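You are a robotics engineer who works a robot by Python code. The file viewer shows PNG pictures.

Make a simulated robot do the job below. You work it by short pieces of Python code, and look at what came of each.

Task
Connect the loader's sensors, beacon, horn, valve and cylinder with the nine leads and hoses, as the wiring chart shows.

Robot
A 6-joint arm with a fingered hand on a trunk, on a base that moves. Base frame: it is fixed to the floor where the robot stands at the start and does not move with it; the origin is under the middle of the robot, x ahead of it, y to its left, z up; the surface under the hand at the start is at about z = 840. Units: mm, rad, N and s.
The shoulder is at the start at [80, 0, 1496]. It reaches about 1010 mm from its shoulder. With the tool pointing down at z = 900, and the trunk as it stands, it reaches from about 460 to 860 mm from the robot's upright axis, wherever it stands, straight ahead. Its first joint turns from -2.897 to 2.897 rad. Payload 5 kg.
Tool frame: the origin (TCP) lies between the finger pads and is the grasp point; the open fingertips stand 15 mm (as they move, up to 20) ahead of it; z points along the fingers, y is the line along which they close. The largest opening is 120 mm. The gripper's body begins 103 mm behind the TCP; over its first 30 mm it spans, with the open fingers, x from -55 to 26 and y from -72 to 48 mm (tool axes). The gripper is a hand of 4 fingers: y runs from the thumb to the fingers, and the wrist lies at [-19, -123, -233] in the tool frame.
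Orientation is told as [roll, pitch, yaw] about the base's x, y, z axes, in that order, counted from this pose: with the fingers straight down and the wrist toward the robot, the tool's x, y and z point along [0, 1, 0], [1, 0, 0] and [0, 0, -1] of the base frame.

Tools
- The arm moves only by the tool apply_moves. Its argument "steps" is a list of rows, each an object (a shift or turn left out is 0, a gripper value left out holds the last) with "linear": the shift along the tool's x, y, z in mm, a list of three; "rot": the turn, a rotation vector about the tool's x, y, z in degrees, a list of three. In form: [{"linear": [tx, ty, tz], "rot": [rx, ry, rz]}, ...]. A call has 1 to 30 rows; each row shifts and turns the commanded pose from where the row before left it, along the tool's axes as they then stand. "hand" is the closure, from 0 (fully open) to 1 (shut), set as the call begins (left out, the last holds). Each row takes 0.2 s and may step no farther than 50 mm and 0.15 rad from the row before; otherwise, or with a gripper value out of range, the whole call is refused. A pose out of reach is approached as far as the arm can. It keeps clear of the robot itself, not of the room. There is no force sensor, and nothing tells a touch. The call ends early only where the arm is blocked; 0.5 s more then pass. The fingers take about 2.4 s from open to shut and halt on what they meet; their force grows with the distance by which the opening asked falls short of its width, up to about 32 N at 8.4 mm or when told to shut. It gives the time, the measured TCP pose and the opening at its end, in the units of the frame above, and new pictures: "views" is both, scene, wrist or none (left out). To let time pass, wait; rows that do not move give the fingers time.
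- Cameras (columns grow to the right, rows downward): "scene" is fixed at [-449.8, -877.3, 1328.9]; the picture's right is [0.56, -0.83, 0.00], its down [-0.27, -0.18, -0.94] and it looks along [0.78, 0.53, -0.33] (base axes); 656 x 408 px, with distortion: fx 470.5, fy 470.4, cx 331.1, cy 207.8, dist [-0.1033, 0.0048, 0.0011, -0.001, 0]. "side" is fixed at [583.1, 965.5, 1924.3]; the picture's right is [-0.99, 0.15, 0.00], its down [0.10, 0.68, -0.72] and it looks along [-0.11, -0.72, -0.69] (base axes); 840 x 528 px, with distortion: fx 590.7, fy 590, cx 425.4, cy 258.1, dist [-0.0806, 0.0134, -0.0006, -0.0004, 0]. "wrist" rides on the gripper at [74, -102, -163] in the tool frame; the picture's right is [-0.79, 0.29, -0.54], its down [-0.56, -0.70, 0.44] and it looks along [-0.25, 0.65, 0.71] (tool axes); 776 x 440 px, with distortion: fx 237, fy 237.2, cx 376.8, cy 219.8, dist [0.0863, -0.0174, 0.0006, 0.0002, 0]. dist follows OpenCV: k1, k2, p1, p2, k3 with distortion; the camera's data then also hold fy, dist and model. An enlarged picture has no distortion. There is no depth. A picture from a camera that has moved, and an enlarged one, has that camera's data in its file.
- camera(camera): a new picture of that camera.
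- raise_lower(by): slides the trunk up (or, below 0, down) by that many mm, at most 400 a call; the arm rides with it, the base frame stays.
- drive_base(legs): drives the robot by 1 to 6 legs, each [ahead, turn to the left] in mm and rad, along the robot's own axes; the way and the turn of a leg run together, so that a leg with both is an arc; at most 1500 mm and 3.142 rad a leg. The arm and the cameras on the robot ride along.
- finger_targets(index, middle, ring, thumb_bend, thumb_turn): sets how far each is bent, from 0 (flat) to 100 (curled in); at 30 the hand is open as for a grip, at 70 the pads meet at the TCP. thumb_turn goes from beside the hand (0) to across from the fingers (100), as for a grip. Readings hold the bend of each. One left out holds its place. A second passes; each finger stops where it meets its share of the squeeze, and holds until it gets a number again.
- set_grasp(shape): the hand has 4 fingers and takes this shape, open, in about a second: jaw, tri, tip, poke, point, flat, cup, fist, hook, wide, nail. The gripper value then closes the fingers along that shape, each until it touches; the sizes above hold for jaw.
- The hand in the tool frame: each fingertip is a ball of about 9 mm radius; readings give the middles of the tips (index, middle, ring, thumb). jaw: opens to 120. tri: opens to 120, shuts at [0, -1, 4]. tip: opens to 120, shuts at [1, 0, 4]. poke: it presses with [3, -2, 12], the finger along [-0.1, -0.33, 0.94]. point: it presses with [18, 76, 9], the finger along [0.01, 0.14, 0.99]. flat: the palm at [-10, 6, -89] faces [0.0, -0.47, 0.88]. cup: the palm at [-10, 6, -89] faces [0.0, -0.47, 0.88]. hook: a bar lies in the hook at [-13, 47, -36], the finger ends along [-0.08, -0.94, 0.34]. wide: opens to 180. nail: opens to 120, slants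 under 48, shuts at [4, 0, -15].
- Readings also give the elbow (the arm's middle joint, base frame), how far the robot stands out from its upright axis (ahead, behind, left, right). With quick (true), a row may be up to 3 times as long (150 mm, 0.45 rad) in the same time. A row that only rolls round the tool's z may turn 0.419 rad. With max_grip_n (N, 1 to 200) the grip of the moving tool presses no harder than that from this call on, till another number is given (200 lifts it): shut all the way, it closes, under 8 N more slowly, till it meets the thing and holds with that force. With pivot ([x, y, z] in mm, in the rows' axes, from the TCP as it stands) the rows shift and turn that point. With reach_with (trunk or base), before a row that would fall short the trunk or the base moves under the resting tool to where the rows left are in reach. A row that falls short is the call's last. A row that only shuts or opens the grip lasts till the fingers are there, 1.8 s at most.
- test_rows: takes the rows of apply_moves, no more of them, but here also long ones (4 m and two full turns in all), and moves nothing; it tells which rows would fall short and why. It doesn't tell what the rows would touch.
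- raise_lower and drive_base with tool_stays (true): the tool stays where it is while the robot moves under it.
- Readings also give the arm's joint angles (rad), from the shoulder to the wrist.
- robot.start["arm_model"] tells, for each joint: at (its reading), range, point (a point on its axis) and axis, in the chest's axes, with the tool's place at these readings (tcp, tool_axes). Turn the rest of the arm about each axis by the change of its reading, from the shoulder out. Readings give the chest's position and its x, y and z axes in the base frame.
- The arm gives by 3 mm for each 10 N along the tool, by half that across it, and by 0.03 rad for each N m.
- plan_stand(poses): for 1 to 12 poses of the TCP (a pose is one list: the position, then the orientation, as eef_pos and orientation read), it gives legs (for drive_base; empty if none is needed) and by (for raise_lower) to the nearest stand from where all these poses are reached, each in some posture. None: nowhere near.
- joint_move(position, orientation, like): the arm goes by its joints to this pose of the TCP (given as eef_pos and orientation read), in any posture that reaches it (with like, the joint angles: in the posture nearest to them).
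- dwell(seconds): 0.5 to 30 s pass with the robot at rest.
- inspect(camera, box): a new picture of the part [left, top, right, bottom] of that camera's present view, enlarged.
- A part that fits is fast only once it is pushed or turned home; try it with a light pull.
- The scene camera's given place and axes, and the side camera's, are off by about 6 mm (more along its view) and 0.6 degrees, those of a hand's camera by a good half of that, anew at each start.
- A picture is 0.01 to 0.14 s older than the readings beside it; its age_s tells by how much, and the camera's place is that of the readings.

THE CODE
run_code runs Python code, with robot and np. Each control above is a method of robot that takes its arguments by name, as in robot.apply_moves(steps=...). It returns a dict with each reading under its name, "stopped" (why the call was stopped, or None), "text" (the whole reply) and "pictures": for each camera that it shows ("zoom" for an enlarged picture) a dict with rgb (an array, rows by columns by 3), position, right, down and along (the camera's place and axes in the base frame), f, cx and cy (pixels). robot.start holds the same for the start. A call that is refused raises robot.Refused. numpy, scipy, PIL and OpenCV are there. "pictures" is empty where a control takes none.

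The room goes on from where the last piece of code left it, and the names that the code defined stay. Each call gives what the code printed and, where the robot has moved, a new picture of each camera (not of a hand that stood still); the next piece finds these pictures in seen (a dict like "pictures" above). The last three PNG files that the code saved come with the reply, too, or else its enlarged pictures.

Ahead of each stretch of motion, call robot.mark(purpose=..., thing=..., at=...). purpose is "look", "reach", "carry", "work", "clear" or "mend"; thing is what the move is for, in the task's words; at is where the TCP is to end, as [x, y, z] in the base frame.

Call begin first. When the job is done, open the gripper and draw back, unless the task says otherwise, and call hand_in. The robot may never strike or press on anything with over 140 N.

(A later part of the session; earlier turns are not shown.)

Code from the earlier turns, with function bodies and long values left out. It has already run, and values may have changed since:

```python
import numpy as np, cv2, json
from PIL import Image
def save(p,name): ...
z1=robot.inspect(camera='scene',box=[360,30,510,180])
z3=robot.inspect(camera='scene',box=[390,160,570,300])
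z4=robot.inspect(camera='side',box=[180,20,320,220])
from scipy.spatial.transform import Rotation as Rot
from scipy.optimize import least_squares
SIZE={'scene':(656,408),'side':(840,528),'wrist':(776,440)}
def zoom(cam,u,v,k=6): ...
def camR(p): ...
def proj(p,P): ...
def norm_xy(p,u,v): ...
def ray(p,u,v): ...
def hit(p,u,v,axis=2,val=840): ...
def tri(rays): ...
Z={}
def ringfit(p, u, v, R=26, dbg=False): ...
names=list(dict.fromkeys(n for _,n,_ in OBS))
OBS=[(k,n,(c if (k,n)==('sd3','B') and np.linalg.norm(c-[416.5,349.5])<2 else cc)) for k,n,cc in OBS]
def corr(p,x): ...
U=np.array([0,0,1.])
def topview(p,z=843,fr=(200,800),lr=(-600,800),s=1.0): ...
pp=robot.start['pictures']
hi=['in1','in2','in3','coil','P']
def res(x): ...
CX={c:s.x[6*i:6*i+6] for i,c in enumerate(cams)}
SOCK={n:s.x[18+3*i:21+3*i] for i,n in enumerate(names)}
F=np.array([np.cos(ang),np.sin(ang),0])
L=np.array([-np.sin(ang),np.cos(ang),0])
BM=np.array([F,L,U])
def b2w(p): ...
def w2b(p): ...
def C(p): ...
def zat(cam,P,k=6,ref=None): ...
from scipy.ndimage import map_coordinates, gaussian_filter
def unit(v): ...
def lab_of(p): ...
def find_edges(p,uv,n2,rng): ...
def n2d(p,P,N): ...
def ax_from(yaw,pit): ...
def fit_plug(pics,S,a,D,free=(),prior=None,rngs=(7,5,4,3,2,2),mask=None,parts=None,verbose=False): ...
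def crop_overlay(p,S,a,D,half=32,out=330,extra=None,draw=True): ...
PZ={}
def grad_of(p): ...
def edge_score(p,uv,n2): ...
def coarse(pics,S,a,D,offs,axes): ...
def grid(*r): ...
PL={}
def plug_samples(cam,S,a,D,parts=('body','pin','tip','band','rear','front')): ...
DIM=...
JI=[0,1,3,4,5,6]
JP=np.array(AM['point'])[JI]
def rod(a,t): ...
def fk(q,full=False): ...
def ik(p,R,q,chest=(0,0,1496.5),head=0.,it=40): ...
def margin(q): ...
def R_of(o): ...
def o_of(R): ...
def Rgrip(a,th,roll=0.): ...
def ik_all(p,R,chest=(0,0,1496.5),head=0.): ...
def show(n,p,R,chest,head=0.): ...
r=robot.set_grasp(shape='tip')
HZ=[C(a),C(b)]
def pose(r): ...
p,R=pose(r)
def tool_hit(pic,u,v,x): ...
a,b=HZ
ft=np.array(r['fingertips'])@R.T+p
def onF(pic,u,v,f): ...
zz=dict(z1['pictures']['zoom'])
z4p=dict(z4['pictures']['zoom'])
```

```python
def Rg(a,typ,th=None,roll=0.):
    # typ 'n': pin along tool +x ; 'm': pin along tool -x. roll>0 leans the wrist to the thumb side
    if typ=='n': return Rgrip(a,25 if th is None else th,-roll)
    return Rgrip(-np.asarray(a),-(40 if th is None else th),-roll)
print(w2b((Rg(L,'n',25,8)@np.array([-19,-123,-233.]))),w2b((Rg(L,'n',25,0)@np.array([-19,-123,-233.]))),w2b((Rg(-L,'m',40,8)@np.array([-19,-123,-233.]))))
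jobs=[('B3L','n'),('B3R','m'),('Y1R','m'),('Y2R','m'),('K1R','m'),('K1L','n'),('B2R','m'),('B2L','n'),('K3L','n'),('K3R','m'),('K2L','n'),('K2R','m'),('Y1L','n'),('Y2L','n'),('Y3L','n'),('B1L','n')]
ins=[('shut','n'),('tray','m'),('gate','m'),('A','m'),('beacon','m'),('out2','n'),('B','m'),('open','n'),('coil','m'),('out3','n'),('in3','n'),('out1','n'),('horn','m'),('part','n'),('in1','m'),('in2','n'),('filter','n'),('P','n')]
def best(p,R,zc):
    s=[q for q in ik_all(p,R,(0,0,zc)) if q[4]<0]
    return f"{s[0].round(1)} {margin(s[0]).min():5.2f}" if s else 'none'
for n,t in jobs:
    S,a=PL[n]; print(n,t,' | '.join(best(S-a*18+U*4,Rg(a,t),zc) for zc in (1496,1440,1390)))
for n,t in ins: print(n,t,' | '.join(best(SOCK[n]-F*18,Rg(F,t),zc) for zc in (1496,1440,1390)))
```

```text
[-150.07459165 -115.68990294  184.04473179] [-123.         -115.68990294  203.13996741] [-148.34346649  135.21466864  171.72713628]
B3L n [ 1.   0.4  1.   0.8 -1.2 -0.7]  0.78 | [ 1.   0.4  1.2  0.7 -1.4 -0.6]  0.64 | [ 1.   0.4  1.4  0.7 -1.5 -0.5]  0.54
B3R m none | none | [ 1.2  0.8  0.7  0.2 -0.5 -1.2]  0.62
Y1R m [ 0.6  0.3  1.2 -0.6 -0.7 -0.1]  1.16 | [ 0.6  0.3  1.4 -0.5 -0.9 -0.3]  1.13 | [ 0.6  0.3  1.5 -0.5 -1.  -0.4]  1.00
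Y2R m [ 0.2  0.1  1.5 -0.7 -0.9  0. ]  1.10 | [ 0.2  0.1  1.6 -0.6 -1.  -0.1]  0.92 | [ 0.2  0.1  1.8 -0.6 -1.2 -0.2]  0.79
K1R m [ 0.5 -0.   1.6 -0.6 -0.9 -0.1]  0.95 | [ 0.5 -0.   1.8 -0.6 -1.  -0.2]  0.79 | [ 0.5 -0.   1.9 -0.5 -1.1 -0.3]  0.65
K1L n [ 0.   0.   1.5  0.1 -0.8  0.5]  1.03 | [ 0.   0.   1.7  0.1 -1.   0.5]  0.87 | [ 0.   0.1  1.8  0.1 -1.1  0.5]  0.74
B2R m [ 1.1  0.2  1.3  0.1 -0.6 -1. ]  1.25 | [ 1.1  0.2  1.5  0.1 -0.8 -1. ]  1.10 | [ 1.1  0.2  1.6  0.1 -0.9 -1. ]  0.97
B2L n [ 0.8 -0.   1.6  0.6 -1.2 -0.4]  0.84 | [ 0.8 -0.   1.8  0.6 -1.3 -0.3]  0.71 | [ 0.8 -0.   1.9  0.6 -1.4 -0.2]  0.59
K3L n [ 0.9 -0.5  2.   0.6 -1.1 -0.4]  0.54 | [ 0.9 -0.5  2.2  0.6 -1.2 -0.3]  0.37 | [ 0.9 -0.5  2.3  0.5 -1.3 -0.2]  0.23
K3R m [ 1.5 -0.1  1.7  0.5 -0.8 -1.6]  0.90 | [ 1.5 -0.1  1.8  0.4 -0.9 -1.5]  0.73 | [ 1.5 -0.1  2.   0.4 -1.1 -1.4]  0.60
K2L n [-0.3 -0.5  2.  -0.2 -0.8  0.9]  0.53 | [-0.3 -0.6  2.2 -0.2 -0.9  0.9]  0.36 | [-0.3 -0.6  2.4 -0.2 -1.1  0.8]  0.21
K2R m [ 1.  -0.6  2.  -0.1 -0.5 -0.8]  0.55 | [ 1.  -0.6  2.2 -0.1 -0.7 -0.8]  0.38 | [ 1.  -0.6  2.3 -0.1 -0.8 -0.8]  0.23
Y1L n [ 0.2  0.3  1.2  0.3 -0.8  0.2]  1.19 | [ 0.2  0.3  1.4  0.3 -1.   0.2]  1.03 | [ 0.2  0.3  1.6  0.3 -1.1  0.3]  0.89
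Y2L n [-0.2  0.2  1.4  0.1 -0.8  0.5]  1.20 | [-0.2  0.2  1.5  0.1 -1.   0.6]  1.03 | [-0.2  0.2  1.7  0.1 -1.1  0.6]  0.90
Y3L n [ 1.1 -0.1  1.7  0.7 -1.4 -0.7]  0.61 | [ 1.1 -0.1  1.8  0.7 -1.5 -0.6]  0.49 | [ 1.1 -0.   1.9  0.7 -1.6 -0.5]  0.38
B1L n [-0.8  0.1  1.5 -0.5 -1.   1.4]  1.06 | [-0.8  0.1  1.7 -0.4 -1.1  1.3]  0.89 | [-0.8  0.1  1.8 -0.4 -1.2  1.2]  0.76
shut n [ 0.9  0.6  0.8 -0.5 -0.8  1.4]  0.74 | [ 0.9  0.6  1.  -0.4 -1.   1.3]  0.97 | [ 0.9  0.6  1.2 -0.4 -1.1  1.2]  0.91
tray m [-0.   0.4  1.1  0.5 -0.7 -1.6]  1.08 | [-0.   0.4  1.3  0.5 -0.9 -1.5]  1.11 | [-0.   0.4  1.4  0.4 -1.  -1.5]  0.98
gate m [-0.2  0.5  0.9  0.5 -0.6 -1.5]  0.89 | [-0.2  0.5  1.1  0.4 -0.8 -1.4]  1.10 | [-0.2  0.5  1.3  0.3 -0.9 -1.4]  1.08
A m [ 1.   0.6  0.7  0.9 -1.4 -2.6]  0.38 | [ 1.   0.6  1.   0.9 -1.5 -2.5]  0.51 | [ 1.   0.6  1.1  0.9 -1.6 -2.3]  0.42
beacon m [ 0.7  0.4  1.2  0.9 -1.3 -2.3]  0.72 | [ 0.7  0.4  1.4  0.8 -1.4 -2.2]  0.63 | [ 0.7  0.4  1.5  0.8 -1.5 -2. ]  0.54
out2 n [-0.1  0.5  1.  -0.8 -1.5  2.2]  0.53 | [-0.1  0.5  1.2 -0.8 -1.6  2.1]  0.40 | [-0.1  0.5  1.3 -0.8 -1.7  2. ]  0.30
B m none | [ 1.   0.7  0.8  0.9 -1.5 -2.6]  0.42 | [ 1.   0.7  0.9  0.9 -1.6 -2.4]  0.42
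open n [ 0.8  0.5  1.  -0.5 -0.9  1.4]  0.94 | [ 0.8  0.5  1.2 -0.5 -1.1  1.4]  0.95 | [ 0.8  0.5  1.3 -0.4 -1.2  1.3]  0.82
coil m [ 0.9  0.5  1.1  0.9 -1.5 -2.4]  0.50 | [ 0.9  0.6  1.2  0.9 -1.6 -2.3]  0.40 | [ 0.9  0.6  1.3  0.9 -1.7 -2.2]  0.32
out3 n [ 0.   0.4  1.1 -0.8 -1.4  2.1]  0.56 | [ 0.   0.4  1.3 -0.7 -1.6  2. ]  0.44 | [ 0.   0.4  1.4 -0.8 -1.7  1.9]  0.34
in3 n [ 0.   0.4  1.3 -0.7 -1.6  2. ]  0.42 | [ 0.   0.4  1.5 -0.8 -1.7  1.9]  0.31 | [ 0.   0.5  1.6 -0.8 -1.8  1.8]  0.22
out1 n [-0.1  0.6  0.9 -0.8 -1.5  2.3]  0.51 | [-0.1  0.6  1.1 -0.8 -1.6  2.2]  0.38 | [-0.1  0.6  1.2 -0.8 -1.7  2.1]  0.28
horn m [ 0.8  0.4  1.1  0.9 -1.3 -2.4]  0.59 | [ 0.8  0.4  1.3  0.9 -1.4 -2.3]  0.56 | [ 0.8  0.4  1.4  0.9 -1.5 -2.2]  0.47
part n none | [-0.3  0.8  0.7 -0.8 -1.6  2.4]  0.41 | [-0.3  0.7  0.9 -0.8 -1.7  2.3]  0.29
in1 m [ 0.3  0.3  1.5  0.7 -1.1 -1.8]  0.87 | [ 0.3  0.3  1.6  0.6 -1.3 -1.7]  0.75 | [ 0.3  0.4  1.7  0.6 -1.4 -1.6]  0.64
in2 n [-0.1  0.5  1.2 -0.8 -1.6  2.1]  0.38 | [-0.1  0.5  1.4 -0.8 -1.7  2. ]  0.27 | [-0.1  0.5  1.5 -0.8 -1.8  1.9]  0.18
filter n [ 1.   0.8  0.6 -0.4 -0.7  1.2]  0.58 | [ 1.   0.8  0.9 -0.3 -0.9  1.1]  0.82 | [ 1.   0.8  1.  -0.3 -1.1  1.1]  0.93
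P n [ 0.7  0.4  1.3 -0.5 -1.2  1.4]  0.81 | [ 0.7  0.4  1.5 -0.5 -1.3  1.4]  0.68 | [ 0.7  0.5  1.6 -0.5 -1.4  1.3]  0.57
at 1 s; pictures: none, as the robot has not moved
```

```python
from scipy.interpolate import CubicSpline, PchipInterpolator
from scipy.spatial.transform import Slerp
ST={'r':r}
def upd(r):
    ST['r']=r; ST['p'],ST['R']=pose(r); ST['q']=np.array(r['joint angles'])[JI]; ST['chest']=np.array(r['chest position'],float); ST['head']=r['robot x, y, heading'][2]
    return r
upd(r)
HS=np.array([[0,21,4,9],[3,28,-20,12],[7,32,-48,13],[11,34,-73,13],[15,34,-98,15],[0,-21,4,9],[0,-30,-24,12],[0,-36,-60,14],[0,-39,-104,22],
 [-12,5,-36,12],[-10,38,-42,12],[-38,-15,-46,13],[-38,24,-45,13],[-38,28,-88,15],[-15,0,-115,40],[-19,-45,-145,42],[-19,-75,-175,42],[-19,-123,-233,48],[74,-116,-177,26]],float)
HN=['itip','iDIP','iPIP','iprox','iMCP','ttip','tIP','tMP','tbase','mDIP','mPIP','rDIP','rPIP','rMCP','palm','palm2','flange','wrist','cam']
def boxes():
    f=np.mean([SOCK[n]@F for n in names]); dl=SOCK['out2']@L-140.5; dz=SOCK['out2'][2]-898
    B={'sens':(0,65,264,476,946),'stalk':(22,42,285,455,996),'hub':(0,90,40,237,1022),'bh':(0,65,-117,14,947),'dome':(10,55,-112,8,1000),'valve':(0,90,-300,-139,1021),
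       'cyl':(0,75,-444,-324,956),'rod':(8,62,-410,-356,1062),'filter':(0,75,-537,-469,1007),'cap':(15,55,-522,-482,1040),'chart':(118,200,-257,169,1336),'wall':(200,300,-900,700,1500),'table':(-476,300,-900,655,843.3)}
    return {k:(np.array([f+v[0],v[2]+dl,700]),np.array([f+v[1],v[3]+dl,v[4]+dz])) for k,v in B.items()}
PLUGGED=[]
def clear(p,R,q=None):
    c=w2b(HS[:,:3]@R.T+p); rad=HS[:,3]; nm=list(HN)
    if q is not None:
        ps=fk(q,True)[2]@rod(U,ST['head']).T+ST['chest']; e,w=ps[2],ps[4]
        ex=w2b(np.array([e+(w-e)*t for t in (0,.25,.5,.75)])); c=np.vstack([c,ex]); rad=np.r_[rad,72,58,55,50]; nm+=['elbow','fa1','fa2','fa3']
    out=[]; B=boxes()
    for n in PLUGGED:
        s=w2b(SOCK[n]); B['plug_'+n]=(s+[-38,-7,-7],s+[0,7,7])
    for k,(lo,hi) in B.items():
        d=np.linalg.norm(np.maximum(0,np.maximum(lo-c,c-hi)),axis=1)-rad; j=d.argmin(); out.append((round(float(d[j]),1),k,nm[j]))
    return sorted(out)
def make_path(pts,R1,p0=None,R0_=None,vmax=45,wmax=0.13,acc=16,rspan=(0,1),vend=None):
    p0=ST['p'] if p0 is None else p0; Ra=ST['R'] if R0_ is None else R0_
    P=np.vstack([p0,pts]); d=np.r_[0,np.cumsum(np.maximum(np.linalg.norm(np.diff(P,axis=0),axis=1),1e-6))]
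    sp=PchipInterpolator(d/d[-1],P)
    u=np.linspace(0,1,2001); X=sp(u)
    rv=Rot.from_matrix(Ra.T@R1).as_rotvec()
    if isinstance(rspan,tuple) and isinstance(rspan[0],int) and rspan!=(0,1): rspan=(d[rspan[0]]/d[-1],d[rspan[1]]/d[-1])
    t=np.clip((u-rspan[0])/(rspan[1]-rspan[0]),0,1); t=0.5*t+0.5*(3*t*t-2*t**3)
    ds=np.maximum(np.linalg.norm(np.diff(X,axis=0),axis=1),np.diff(t)*np.linalg.norm(rv)*vmax/wmax)+1e-9
    s=np.r_[0,np.cumsum(ds)]
    v=np.minimum(vmax,np.minimum(np.sqrt(2*acc*s+(acc/4)**2),np.sqrt(2*(vend or acc)*(s[-1]-s)+((vend or acc)/4)**2)))
    T=np.r_[0,np.cumsum(ds/((v[1:]+v[:-1])/2))]; n=max(1,int(np.ceil(T[-1])))
    uu=np.interp(np.arange(1,n+1)/n*T[-1],T,u); tt=np.interp(uu,u,t)
    return [(sp(a),Ra@Rot.from_rotvec(rv*b).as_matrix()) for a,b in zip(uu,tt)]
def rows_of(path,p=None,R=None):
    p=ST['p'] if p is None else p; R=ST['R'] if R is None else R; rows=[]
    for p1,R1 in path:
        rows.append({'linear':[round(float(v),3) for v in R.T@(p1-p)],'rot':[round(float(v),4) for v in np.degrees(Rot.from_matrix(R.T@R1).as_rotvec())]}); p,R=p1,R1
    return rows
def check(path,verbose=True):
    q=ST['q'].copy(); mm=9; worst={}; dq=0; okall=True
    for p,R in path:
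        q1,ok=ik(p,R,q,ST['chest'],ST['head']); okall&=ok; dq=max(dq,np.abs(q1-q).max()); q=q1; mm=min(mm,margin(q).min())
        for d,k,n in clear(p,R,q)[:3]:
            if d<worst.get(k,(1e9,))[0]: worst[k]=(d,n)
    w=sorted((v[0],k,v[1]) for k,v in worst.items())[:4]
    if verbose: print(len(path),'rows; ik',okall,'margin %.2f maxdq %.2f'%(mm,dq),'clear',w,'qend',q.round(2))
    return okall and mm>0.03 and dq<0.5, w
def state(r=None):
    r=r or ST['r']; R=ST['R']
    print('t',r['t'],'TCPb',w2b(ST['p']).round(1),'open',r['opening'],'tips',r['fingertips'][0],r['fingertips'][3],'bend',r['bend'],'chest',round(ST['chest'][2],1),'stopped',r['stopped'])
def run(path,hand=None,force=False,minclear=-1,**kw):
    ok,w=check(path)
    if not force and (not ok or w[0][0]<minclear): raise RuntimeError('path check failed')
    rows=rows_of(path)
    for i in range(0,len(rows),30):
        a=dict(steps=rows[i:i+30],**kw)
        if hand is not None: a['hand']=hand
        r=upd(robot.apply_moves(**a))
        if r['stopped']: print(r['text']); break
    p,R=path[-1]
    print('err b',w2b(ST['p']-p).round(2),'rot deg b',w2b(np.degrees(Rot.from_matrix(ST['R']@R.T).as_rotvec())).round(2)); state()
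    return r
# ---- socket finder on a rectified patch
def rectify(p,P,half=16,res=0.2):
    g=np.arange(-half,half+1e-6,res); ll,zz=np.meshgrid(-g,-g)
    X=P+ll[...,None]*L+zz[...,None]*U
    uv=proj(p,X.reshape(-1,3)).reshape(*ll.shape,2).astype(np.float32)
    return cv2.remap(p['rgb'],uv[...,0],uv[...,1],cv2.INTER_LINEAR),g
def find_sock(p,n,P=None,half=22):
    P=SOCK[n] if P is None else P
    im,g=rectify(p,P,half); m=im.min(2).astype(np.float32)
    t=np.arange(-9.6,9.61,0.2); rr=np.hypot(*np.meshgrid(t,t)); rh=3.85 if n in('P','A','B','open','shut','filter') else 3.4
    T=gaussian_filter(((rr>rh)&(rr<8.2)).astype(np.float32),2.0); M=(rr<9.1).astype(np.float32)
    sc=cv2.matchTemplate(m,T,cv2.TM_CCOEFF_NORMED,mask=M); sc[~np.isfinite(sc)]=-1
    i,j=np.unravel_index(sc.argmax(),sc.shape)
    if min(i,j)<1 or max(i,j)>sc.shape[0]-2: return None,0,P
    di=0.5*(sc[i-1,j]-sc[i+1,j])/(sc[i-1,j]-2*sc[i,j]+sc[i+1,j]); dj=0.5*(sc[i,j-1]-sc[i,j+1])/(sc[i,j-1]-2*sc[i,j]+sc[i,j+1])
    c=(sc.shape[0]-1)/2
    X=P-L*(j+dj-c)*0.2-U*(i+di-c)*0.2
    return proj(p,X)[0],float(sc[i,j]),X
for k,n,c in OBS[::4]:
    uv,sc,X=find_sock(C(Z[k]),n); print(k,n,round(sc,2),(uv-c).round(2))
robot.mark(purpose='reach',thing='plug of a blue hose',at=list(map(float,PL['B3L'][0]-PL['B3L'][1]*18)))
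r=upd(robot.raise_lower(by=-106)); state()
```

```text
sc1 gate 0.94 [-0.23  0.  ]
sc1 in2 0.94 [-0.22  0.04]
sc1 out3 0.94 [-0.19  0.  ]
sc2 coil 0.94 [-0.25 -0.  ]
sc3 P 0.95 [-0.31  0.02]
sd1 gate 0.93 [0.29 0.08]
sd2 in2 0.92 [0.29 0.11]
sd2 out3 0.9 [ 0.28 -0.02]
sd3 P 0.89 [0.11 0.33]
sd3 shut 0.91 [0.08 0.15]
w1 in2 0.93 [-0.29  0.15]
w2 out3 0.92 [-0.16  0.25]
w3 open 0.93 [-0.28  0.15]
t 2.8 TCPb [ 581.1 -131.4 1005.8] open 115.9 tips [-0.1, 64.1, 5.0] [-0.4, -70.7, 2.4] bend [32.0, 93.0, 95.0, 30.0, 97.0] chest 1391.1 stopped None
at 3 s; pictures: scene, wrist, side
```

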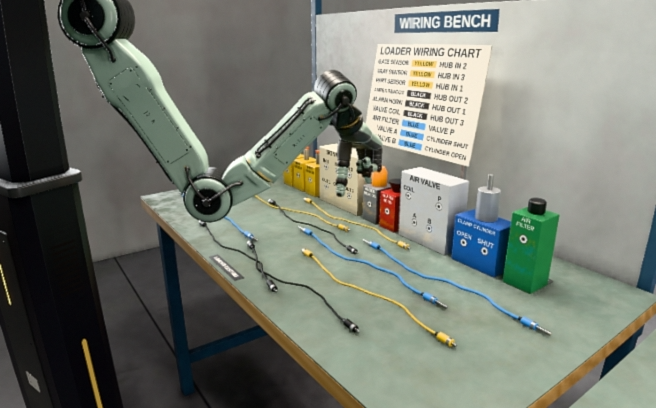

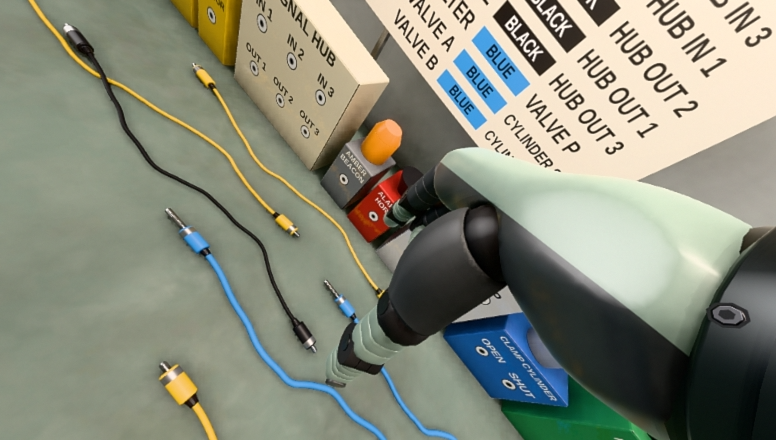

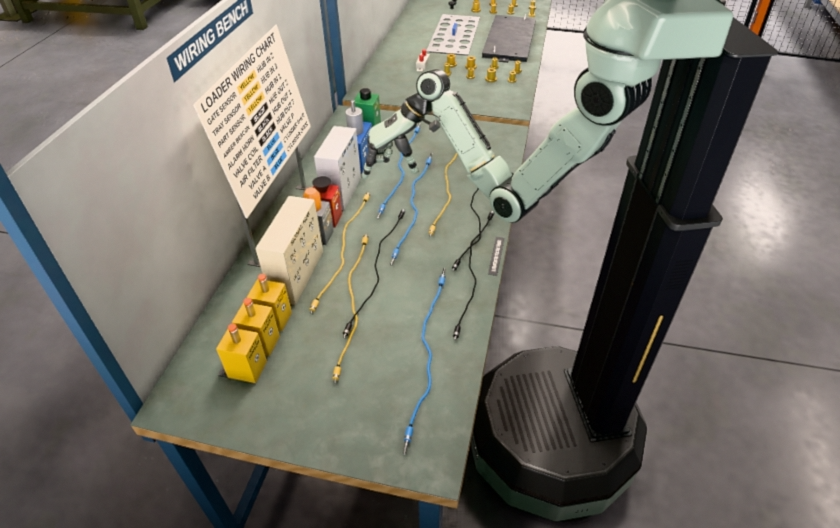

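```python
WX=np.zeros(6)   # wrist correction in the camera's own axes
def corr_w(p,x):
    q=dict(p); M=camR(p).T
    u_,_,v_=np.linalg.svd(M); M=u_@v_
    q['position']=p['position']+M@x[:3]; M=M@Rot.from_rotvec(x[3:6]).as_matrix()
    q['right'],q['down'],q['along']=M.T
    return q
M0=camR(pp['wrist']); WX=np.r_[M0@CX['wrist'][:3],M0@CX['wrist'][3:]]
def C(p):
    q=corr_w(p,WX) if p['cam']=='wrist' else corr(p,CX[p['cam']])
    q['raw']={k:p[k] for k in ('position','right','down','along')}
    return q
def RAW(p):
    q={k:v for k,v in p.items() if k in('f','cx','cy','fy','dist','cam','position','right','down','along')}
    if 'raw' in p: q.update(p['raw'])
    return q
def wrist_now():
    p=robot.camera(camera='wrist')['pictures']['wrist']; p['cam']='wrist'; ST['w']=p; return p
def zat(cam,P,k=6,ref=None):
    ref=ref or (ST['w'] if cam=='wrist' else pp[cam])
    u,v=proj(C(ref),P)[0]
    return zoom(cam,u,v,k)
def inview(ref,P,m=8):
    c=C(ref); d=np.asarray(P)-c['position']
    if d@c['along']<0.45*np.linalg.norm(d): return False
    u,v=proj(c,P)[0]; W,H=SIZE[ref['cam']]
    return m<u<W-m and m<v<H-m
DB=[]  # (station, rawcam, name, uv, sigma)
for k,n,c in OBS:
    uv,sc,X=find_sock(C(Z[k]),n)
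    if sc>0.8: DB.append((0 if Z[k]['cam']=='wrist' else None,RAW(Z[k]),n,uv,0.35))
    else: print('skip',k,n,sc)
def plug_uv(p,n):
    S,a=PL[n]; D=DIM[n[0].lower()]; v=unit(S-p['position']); e1=unit(np.cross(v,U)); e2=np.cross(v,e1)
    g=grid(np.arange(-7,7.1,.35),np.arange(-7,7.1,.35)); sc,S1,a1=coarse([p],S,a,D,g[:,:1]*e1+g[:,1:]*e2,[a])
    S2,a2,d,info=fit_plug([p],S1,a,D,rngs=(2.5,2),prior=lambda s,b:np.r_[(s-S1)@v/0.3,(b-a)/0.02])
    return proj(p,S2-a2*10)[0],sc,info['rms']
PT={n:PL[n][0]-PL[n][1]*10 for n in PL}
for n in PL:
    for p in PZ[n]:
        uv,sc,rms=plug_uv(p,n)
        if n!='B3R' or p['cam']=='scene': DB.append((None,RAW(p),n,uv,0.8 if n[0]!='K' else 1.2))
NST=[0]
def station(socks=None,plugs=(),thr=0.82):
    w=wrist_now(); NST[0]+=1; got=[]
    for n in (names if socks is None else socks):
        if n in PLUGGED or not inview(w,SOCK[n]): continue
        cw=C(w); d=SOCK[n]-cw['position']
        if d@F<0.17*np.linalg.norm(d): continue
        p=C(zat('wrist',SOCK[n])); uv,sc,X=find_sock(p,n,half=17)
        if sc>thr: DB.append((NST[0],RAW(p),n,uv,0.4)); got.append((n,round(sc,2),*w2b(X-SOCK[n])[1:].round(1).tolist()))
    for n in plugs:
        if not inview(w,PT[n],20): continue
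        p=C(zat('wrist',PT[n],k=5)); uv,sc,rms=plug_uv(p,n)
        got.append((n,round(float(sc),1),round(float(rms),2),*(uv-proj(p,PT[n])[0]).round(1).tolist()))
        if sc>3.0 and rms<0.95: DB.append((NST[0],RAW(p),n,uv,1.2))
    print(got)
station(plugs=['Y1L','K1L','Y2R','B2L','K1R','B3L','Y3L'])
S,a=PL['B3L']; G=S-a*18
path=make_path([G+U*45],Rg(a,'n'),vmax=30)
r=run(path,hand=0.77)
```

```text
[('part', 0.91, -5.1, 3.5), ('in1', 0.95, -3.7, 2.6), ('in2', 0.95, -2.9, 2.4), ('in3', 0.95, -2.3, 2.3), ('out1', 0.94, -3.8, 3.4), ('out2', 0.94, -3.0, 3.2), ('out3', 0.94, -2.4, 3.1), ('beacon', 0.93, -1.3, 2.9), ('horn', 0.93, -0.5, 2.7), ('open', 0.94, 1.5, 2.1), ('shut', 0.95, 1.9, 2.0), ('Y1L', 4.0, 0.54, 11.8, 0.5), ('K1L', 3.1, 0.59, 14.9, -5.4), ('Y2R', 4.2, 0.45, 7.7, -3.4), ('B2L', 3.3, 0.61, 12.3, -6.1), ('K1R', 3.6, 0.62, 7.6, -7.4), ('B3L', 3.6, 0.81, 5.8, -5.2), ('Y3L', 3.4, 0.77, 14.5, -13.6)]
6 rows; ik True margin 0.17 maxdq 0.11 clear [(39.4, 'table', 'itip'), (55.0, 'valve', 'mPIP'), (82.0, 'bh', 'iPIP'), (91.8, 'dome', 'mPIP')] qend [ 1.02  0.4   1.48  0.7  -1.56 -0.43]
err b [-1.79  1.48 -1.33] rot deg b [ 0.19 -0.05  0.14]
t 4.4 TCPb [ 612.8 -163.7  894. ] open 36.4 tips [0.7, 26.7, 4.8] [0.5, -28.9, 3.2] bend [57.0, 93.0, 95.0, 54.0, 100.0] chest 1391.1 stopped None
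at 4 s; pictures: scene, wrist, side, 086_zoom.png, 087_zoom.png, 088_zoom.png
```

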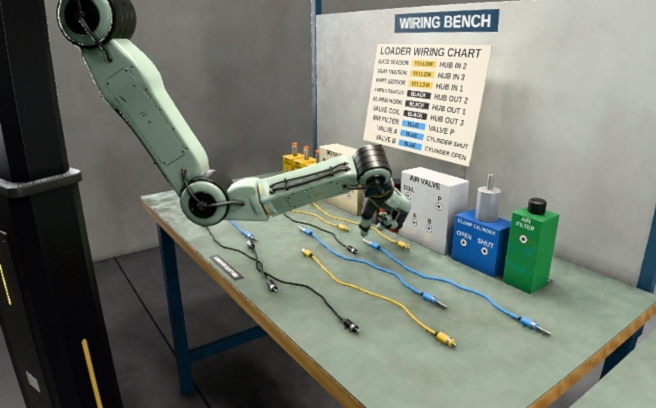

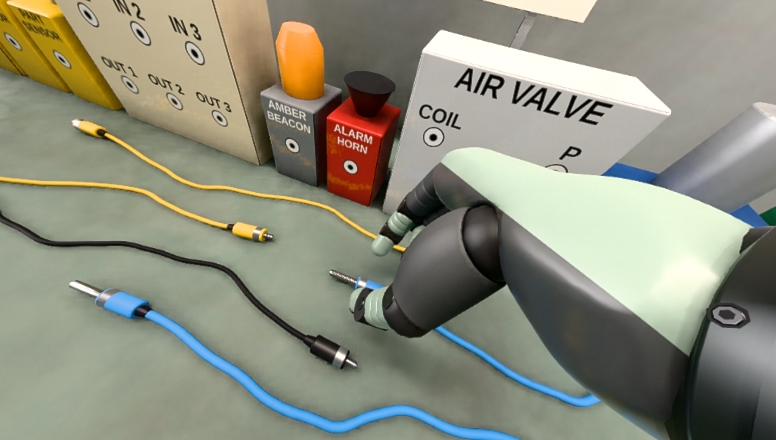

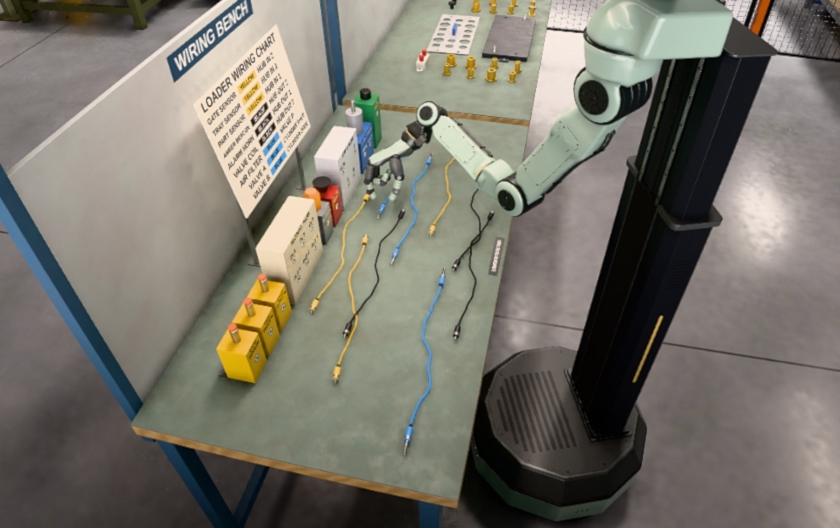

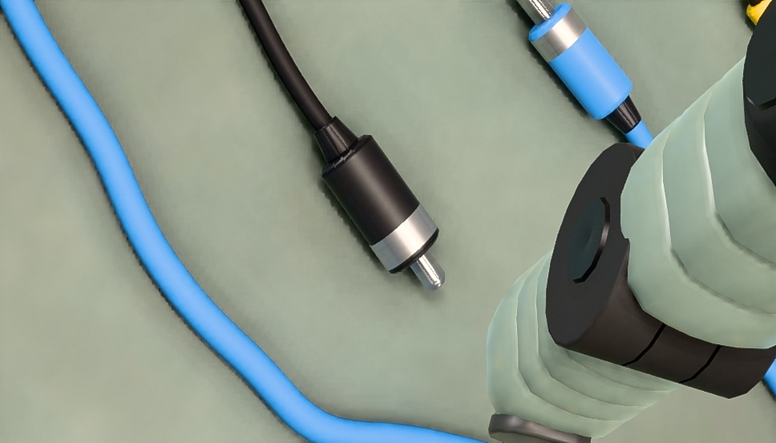

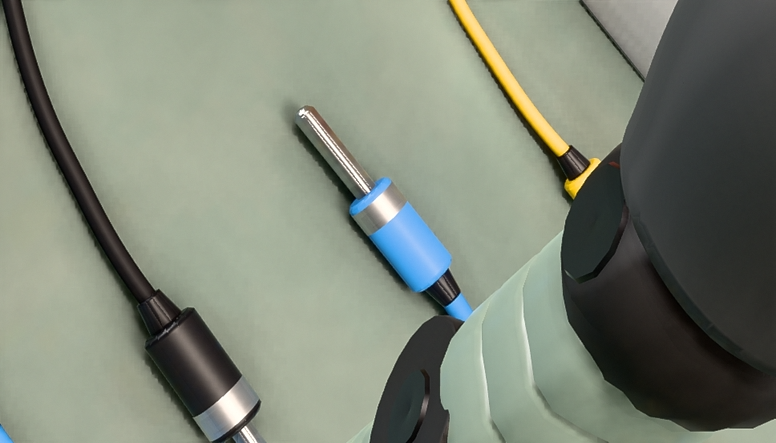

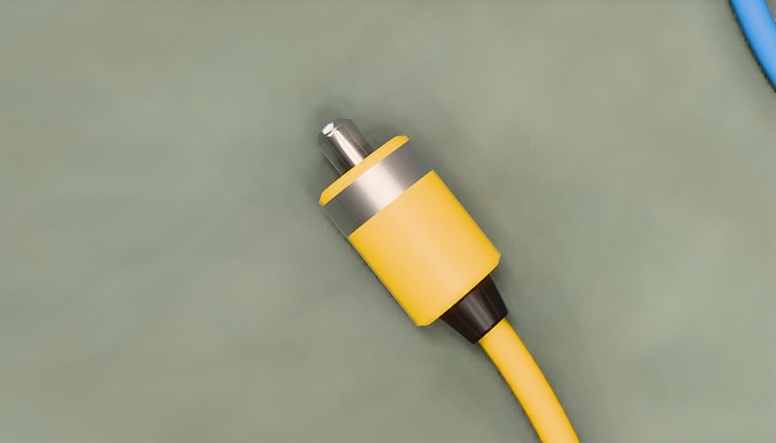

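```python
station(plugs=['Y1L','Y2R','B2L','K1R'])
def bundle(sp=1.0,sr=0.003,verbose=True):
    global WX,SOCK,PT,F,L,BM
    pn=list(dict.fromkeys(n for _,_,n,_,_ in DB)); sts=sorted(set(s for s,*_ in DB if s is not None))
    Pinit=np.array([SOCK[n] if n in SOCK else PT[n] for n in pn])
    x0=np.r_[CX['scene'],CX['side'],WX,np.zeros(6*len(sts)),Pinit.ravel()]; o=18+6*len(sts)
    groups={}
    for s,p,n,uv,sg in DB:
        key=p['cam'] if s is None else s
        g=groups.setdefault(key,dict(p=p,i=[],xy=[],w=[])); g['i'].append(pn.index(n)); g['xy'].append(norm_xy(p,*uv)); g['w'].append(p['f']/sg)
    for g in groups.values():
        for k in('i','xy','w'): g[k]=np.array(g[k])
    lo=[pn.index(n) for n in names if n not in hi+['filter']]; h=[pn.index(n) for n in hi]; pl=[pn.index(n) for n in pn if n not in names]; al=[pn.index(n) for n in names]
    def cam(key,x):
        p=groups[key]['p']
        if key=='scene': return corr(p,x[:6])
        if key=='side': return corr(p,x[6:12])
        i=sts.index(key); return corr(corr_w(p,x[12:18]),x[18+6*i:24+6*i])
    def res(x):
        P=x[o:].reshape(-1,3); r=[]
        for key,g in groups.items():
            c=cam(key,x); X=(P[g['i']]-c['position'])@camR(c).T
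            r.append(((X[:,:2]/X[:,2:]-g['xy'])*g['w'][:,None]).ravel())
        r=np.concatenate(r); r=np.sign(r)*np.sqrt(8*np.log1p(r**2/8))
        pr=[x[0:3]/4,x[3:6]/0.007,x[6:9]/4,x[9:12]/0.007,x[12:15]/2,x[15:18]/0.004]
        for i in range(len(sts)): pr+=[x[18+6*i:21+6*i]/sp,x[21+6*i:24+6*i]/sr]
        pr+=[(P[lo,2]-P[lo,2].mean())/0.05,(P[h,2]-P[h,2].mean())/0.05,(P[pl,2]-P[pl,2].mean())/0.3]
        A=P[al,:2]-P[al,:2].mean(0); d=unit(P[pn.index('gate'),:2]-P[pn.index('shut'),:2]); pr.append((A[:,0]*d[1]-A[:,1]*d[0])/0.05)
        for a in '123': pr.append((P[pn.index('in'+a),:2]-P[pn.index('out'+a),:2])/0.05)
        return np.concatenate([r]+pr)
    s=least_squares(res,x0,x_scale=np.r_[[1,1,1,.001,.001,.001]*(3+len(sts)),np.ones(3*len(pn))]); x=s.x
    CX['scene'],CX['side'],WX=x[:6],x[6:12],x[12:18]
    P=x[o:].reshape(-1,3)
    for n,v in zip(pn,P): (SOCK if n in SOCK else PT)[n]=v
    L=unit((SOCK['gate']-SOCK['shut'])*[1,1,0]); F=np.cross(L,U); BM=np.array([F,L,U])
    ST['dev']={k:x[18+6*i:24+6*i] for i,k in enumerate(sts)}
    if verbose:
        print('cost',round(s.cost,1),'n',len(s.fun),'angle',np.degrees(np.arctan2(F[1],F[0])).round(3))
        for k,v in [('scene',x[:6]),('side',x[6:12]),('wrist',x[12:18])]: print(k,v[:3].round(1),np.degrees(v[3:]).round(2))
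        for k in sts[-8:]: v=ST['dev'][k]; print('st',k,w2b(v[:3]).round(2),w2b(np.degrees(v[3:])).round(2))
        print('out2',w2b(SOCK['out2']).round(2),'gate-shut',np.linalg.norm(SOCK['gate']-SOCK['shut']).round(2),'out1-3',np.linalg.norm(SOCK['out1']-SOCK['out3']).round(2),'dz',(SOCK['in2']-SOCK['out2'])[2].round(2),'plug z',P[pl,2].mean().round(2))
bundle()
print(ST['r']['text'])
pf,Rf=fk(ST['q']); print(pf+ST['chest']-ST['p'],np.degrees(Rot.from_matrix(Rf@ST['R'].T).as_rotvec()))
a=zat('scene',ST['p'],k=6); save(a,'a.png')
b=zat('side',ST['p'],k=6); save(b,'b.png')
c=zat('wrist',ST['p']-U*20,k=3); save(c,'c.png')
```

```text
[('tray', 0.89, -5.8, 0.9), ('part', 0.9, -5.0, 0.9), ('in1', 0.94, -4.0, 0.5), ('in2', 0.93, -3.2, 0.5), ('in3', 0.95, -2.6, 0.6), ('out1', 0.91, -3.9, 1.1), ('out2', 0.92, -3.2, 1.1), ('out3', 0.93, -2.7, 1.1), ('beacon', 0.93, -1.6, 1.1), ('horn', 0.93, -0.9, 1.2), ('coil', 0.95, -0.1, 0.7), ('Y1L', 3.7, 0.65, 12.4, -0.2), ('Y2R', 4.0, 0.61, 6.9, -4.0), ('B2L', 2.9, 0.69, 11.5, -9.1), ('K1R', 3.6, 0.8, 5.8, -9.9)]
cost 50.6 n 331 angle -21.218
scene [-2.8  0.2  1.7] [ 0.05  0.03 -0.82]
side [-1.4 -1.9  0.6] [-0.06 -0.25  0.06]
wrist [ 0.3 -0.3  1.1] [ 0.16 -0.18 -0.24]
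st 0 [ 1.37  0.08 -0.16] [-0.02 -0.04  0.01]
st 1 [-0.71  0.17  0.1 ] [-0.04  0.07  0.11]
st 2 [-0.46 -0.06 -0.08] [ 0.05 -0.05  0.05]
out2 [721.81 139.51 897.85] gate-shut 856.95 out1-3 119.45 dz 64.77 plug z 849.87
t: 4.4
eef_pos: [511.4, -375.2, 894.0]
orientation: [0.442, -0.001, -0.323]
opening: 36.4
shape: tip
bend: [57.0, 93.0, 95.0, 54.0, 100.0]
fingertips: [[0.7, 26.7, 4.8], [-12.2, -5.1, -55.4], [-33.1, -8.0, -65.4], [0.5, -28.9, 3.2]]
joint angles: [1.014, 0.391, 0.0, 1.492, 0.703, -1.559, -0.429]
elbow: [182.2, -161.6, 1027.4]
joints allow a turn about the tool's z of: [1.745, -1.222]
trunk travel left (down, up): [-669.0, 171.0]
robot x, y, heading: [0.1, 0.5, 0.001]
stands out: [566.0, 296.0, 338.0, 506.0]
chest position: [0.6, 0.5, 1391.1]
chest axes: [[1.0, 0.0, -0.0001], [0.0, 1.0, 0.0002], [0.0001, -0.0002, 1.0]]
[0.86012518 1.2830998  0.84678541] [ 0.05339029  0.09849424 -0.02522828]
at 4 s; pictures: a.png, b.png, c.png
```

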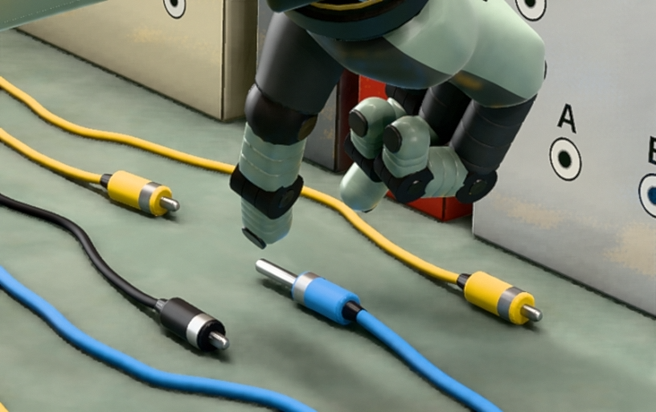

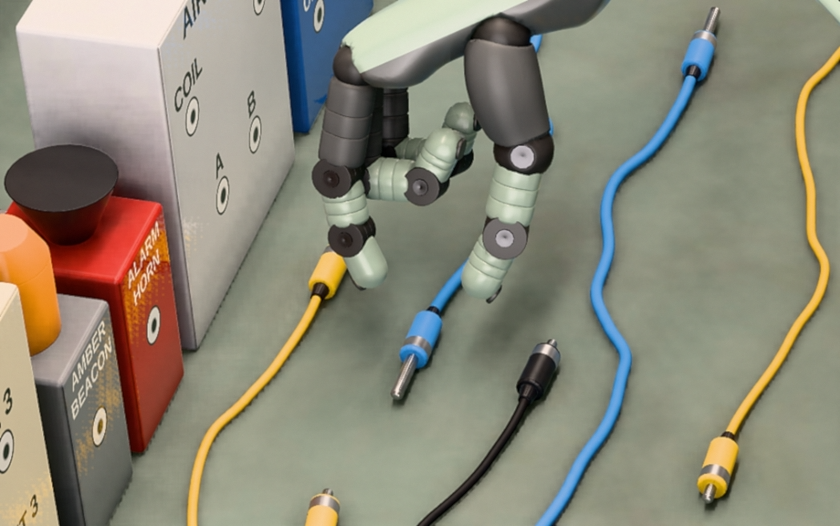

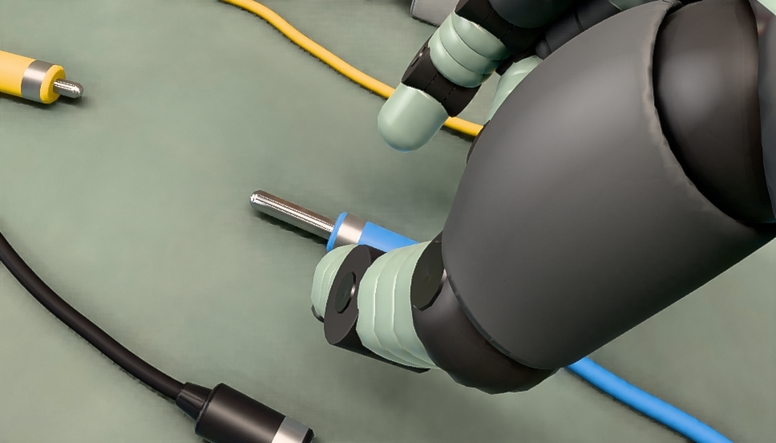

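```python
def true_pose():
    d=ST['dev'][NST[0]]; Rc=Rot.from_rotvec(d[3:]).as_matrix(); c=np.array(ST['w']['position'])
    return c+d[:3]+Rc@(ST['p']-c),Rc@ST['R']
def ball_pts(p,c,r,n=24):
    v=unit(c-p['position']); e1=unit(np.cross(v,U)); e2=np.cross(v,e1); t=np.linspace(0,2*np.pi,n,endpoint=False)
    return c+r*(np.outer(np.cos(t),e1)+np.outer(np.sin(t),e2))
def view(p,Pc,half,out=400,extra=None):
    c=proj(p,Pc)[0]; sc=p['f']/((Pc-p['position'])@p['along'])
    k=out/(2*half*sc); M=np.array([[k,0,out/2-k*c[0]],[0,k,out/2-k*c[1]]])
    im=cv2.warpAffine(p['rgb'],M,(out,out),flags=cv2.INTER_CUBIC)
    if extra is not None:
        for q in proj(p,extra)@M[:,:2].T+M[:,2]: cv2.circle(im,(int(q[0]*16),int(q[1]*16)),18,(255,0,0),-1,cv2.LINE_AA,4)
    return im
tp,tR=true_pose()
ft=np.array(ST['r']['fingertips'])[[0,3]]@tR.T+tp
ims=[]
for p in (C(a),C(b),corr(C(c),ST['dev'][NST[0]])):
    ims.append(view(p,tp,50,430,np.vstack([ball_pts(p,f,9) for f in ft])))
Image.fromarray(np.hstack(ims)).save('a.png')
print(w2b(ft),w2b(PT['B3L']))
```

```text
[[ 638.75967843 -160.50929018  890.02771287]
 [ 583.26369084 -164.0564506   891.28191168]] [ 615.31876105 -158.22056342  849.93902756]
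at 4 s; pictures: a.png
```

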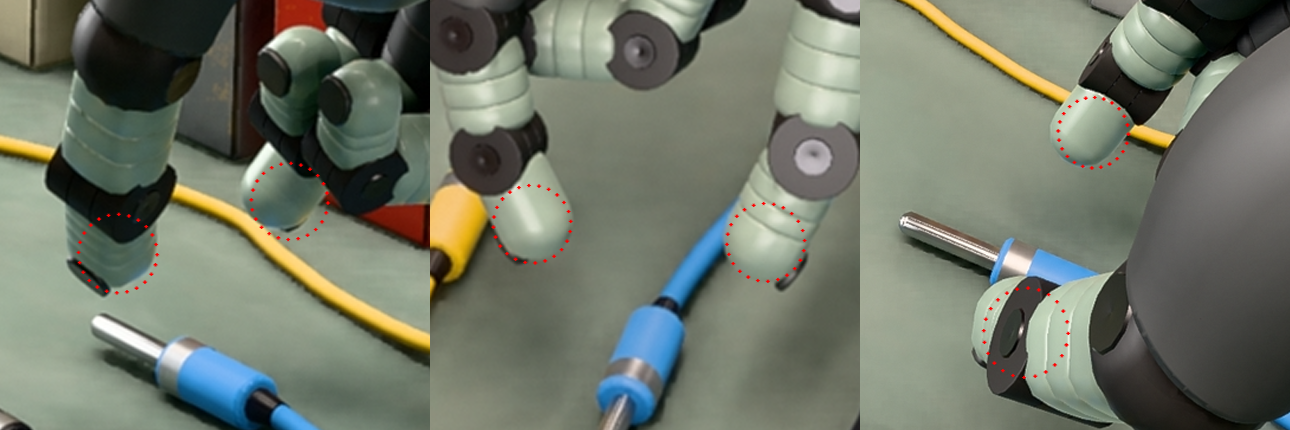

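```python
TZ=842.9
for n in PL:
    S,a=PL[n]; a=unit(a*[1,1,0]); PL[n]=(PT[n]+a*10,a)
PAD=np.array([0.8,-0.8,4.0])
def grip_pose(S,a,typ,back=17,dz=2.3,**kw):
    R=Rg(a,typ,**kw); return S-a*back+U*dz-R@PAD,R
S,a=PL['B3L']; gp,gR=grip_pose(S,a,'n')
tp,tR=true_pose(); off=ST['p']-tp
print(w2b(gp),w2b(off))
path=make_path([gp+off],gR,vmax=16,acc=8)
r=run(path,hand=0.83,minclear=-2)
a_=zat('scene',ST['p'],k=6); b_=zat('side',ST['p'],k=6); wrist_now(); c_=zat('wrist',ST['p'],k=4)
ft=np.array(ST['r']['fingertips'])[[0,3]]@ST['R'].T+ST['p']; print(w2b(ft))
Image.fromarray(np.hstack([view(p,ST['p'],40,430) for p in (C(a_),C(b_),C(c_))])).save('a.png')
```

```text
[ 616.54049547 -167.59069513  855.5261641 ] [ 0.31076032 -0.19733675 -0.0139357 ]
4 rows; ik True margin 0.46 maxdq 0.04 clear [(-0.3, 'table', 'itip'), (53.8, 'valve', 'mPIP'), (82.0, 'bh', 'iDIP')] qend [ 1.02  0.39  1.38  0.7  -1.47 -0.51]
err b [ 1.65 -0.69  0.69] rot deg b [ 0.04  0.06 -0.09]
t 5.6 TCPb [ 618.5 -168.5  856.2] open 20.9 tips [1.8, 17.9, 4.9] [-0.4, -20.0, 4.1] bend [62.0, 93.0, 95.0, 63.0, 100.0] chest 1391.1 stopped None
[[ 636.22088898 -163.99830056  852.50437928]
 [ 598.45725527 -167.96939871  852.33600845]]
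at 6 s; pictures: scene, wrist, side, a.png
```

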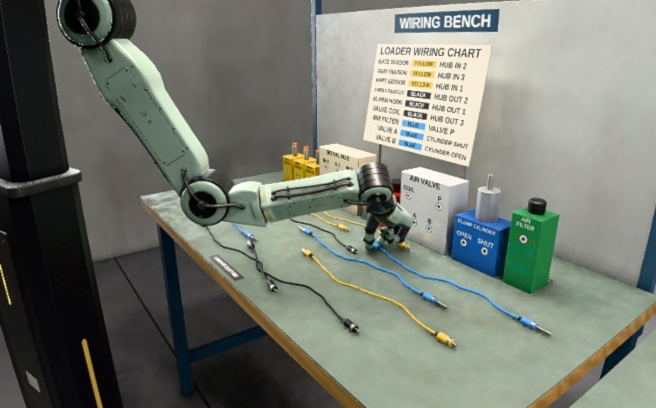

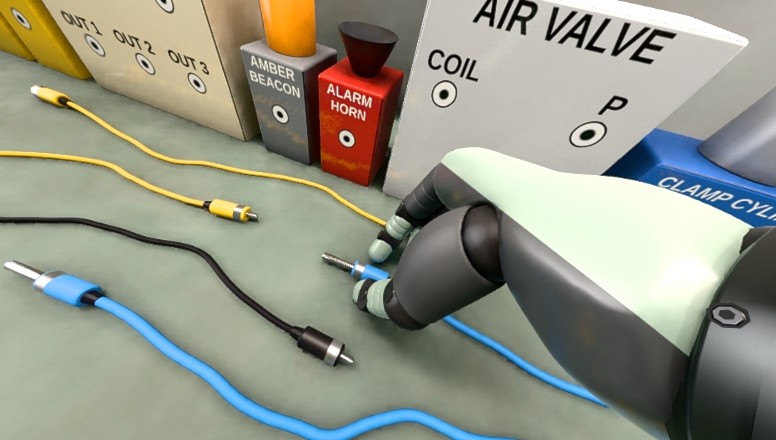

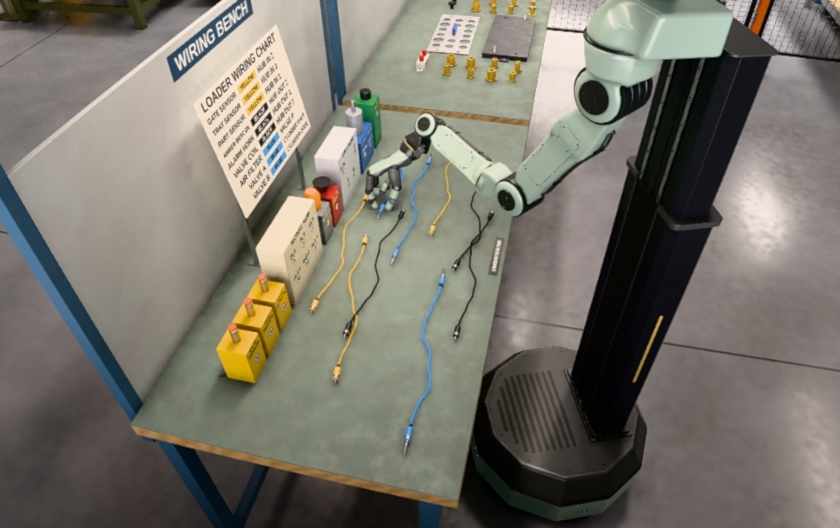

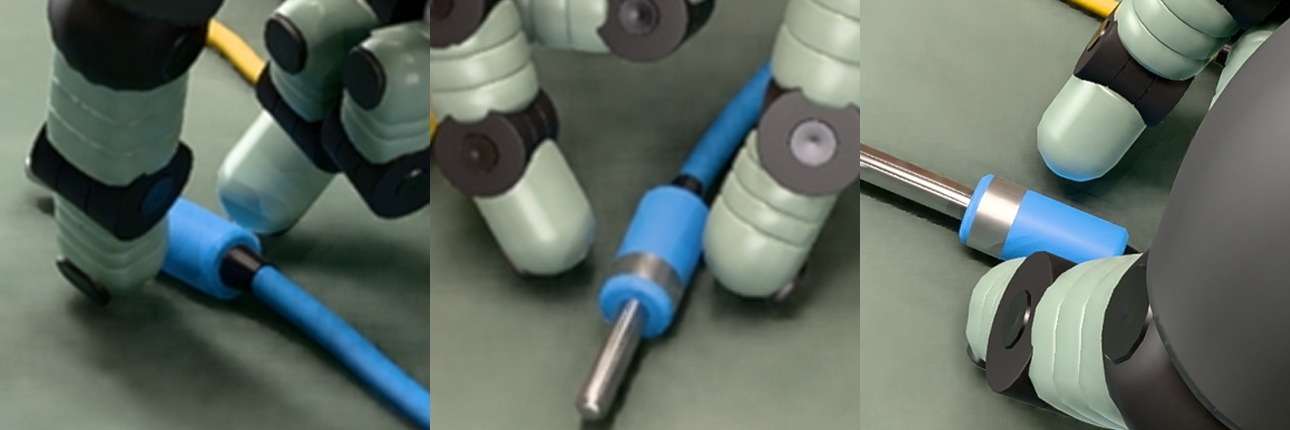

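```python
ZERO={'linear':[0,0,0],'rot':[0,0,0]}
station(socks=['out1','out2','out3','beacon','horn','coil','P'],plugs=['Y1L','Y2R','B2L','K1R'])
r=upd(robot.apply_moves(steps=[ZERO],hand=1.0)); state()
def three(P=None,half=40,out=430,cams=('scene','side','wrist'),extra=None,name='a.png'):
    P=ST['p'] if P is None else P; wrist_now()
    pics=[C(zat(c,P,k=6 if c!='wrist' else 4)) for c in cams]
    Image.fromarray(np.hstack([view(p,P,half,out,extra) for p in pics])).save(name); return pics
pics=three()
```

```text
[('out1', 0.89, -1.5, -0.8), ('out2', 0.9, -1.5, -0.7), ('out3', 0.91, -1.5, -0.6), ('beacon', 0.91, -1.4, -0.5), ('horn', 0.92, -1.3, -0.4), ('coil', 0.94, -1.1, -0.5), ('P', 0.95, -0.9, -0.4), ('Y1L', 3.6, 0.66, 8.9, 5.6), ('Y2R', 4.0, 0.58, 8.8, 4.9), ('B2L', 2.8, 0.67, 16.5, 4.9), ('K1R', 3.3, 0.84, 11.3, 1.5)]
t 7.1 TCPb [ 619.3 -169.5  860.2] open 6.1 tips [2.0, 7.7, 2.8] [1.8, -4.9, 0.6] bend [71.0, 97.0, 99.0, 70.0, 100.0] chest 1391.1 stopped None
at 7 s; pictures: scene, wrist, side, a.png
```

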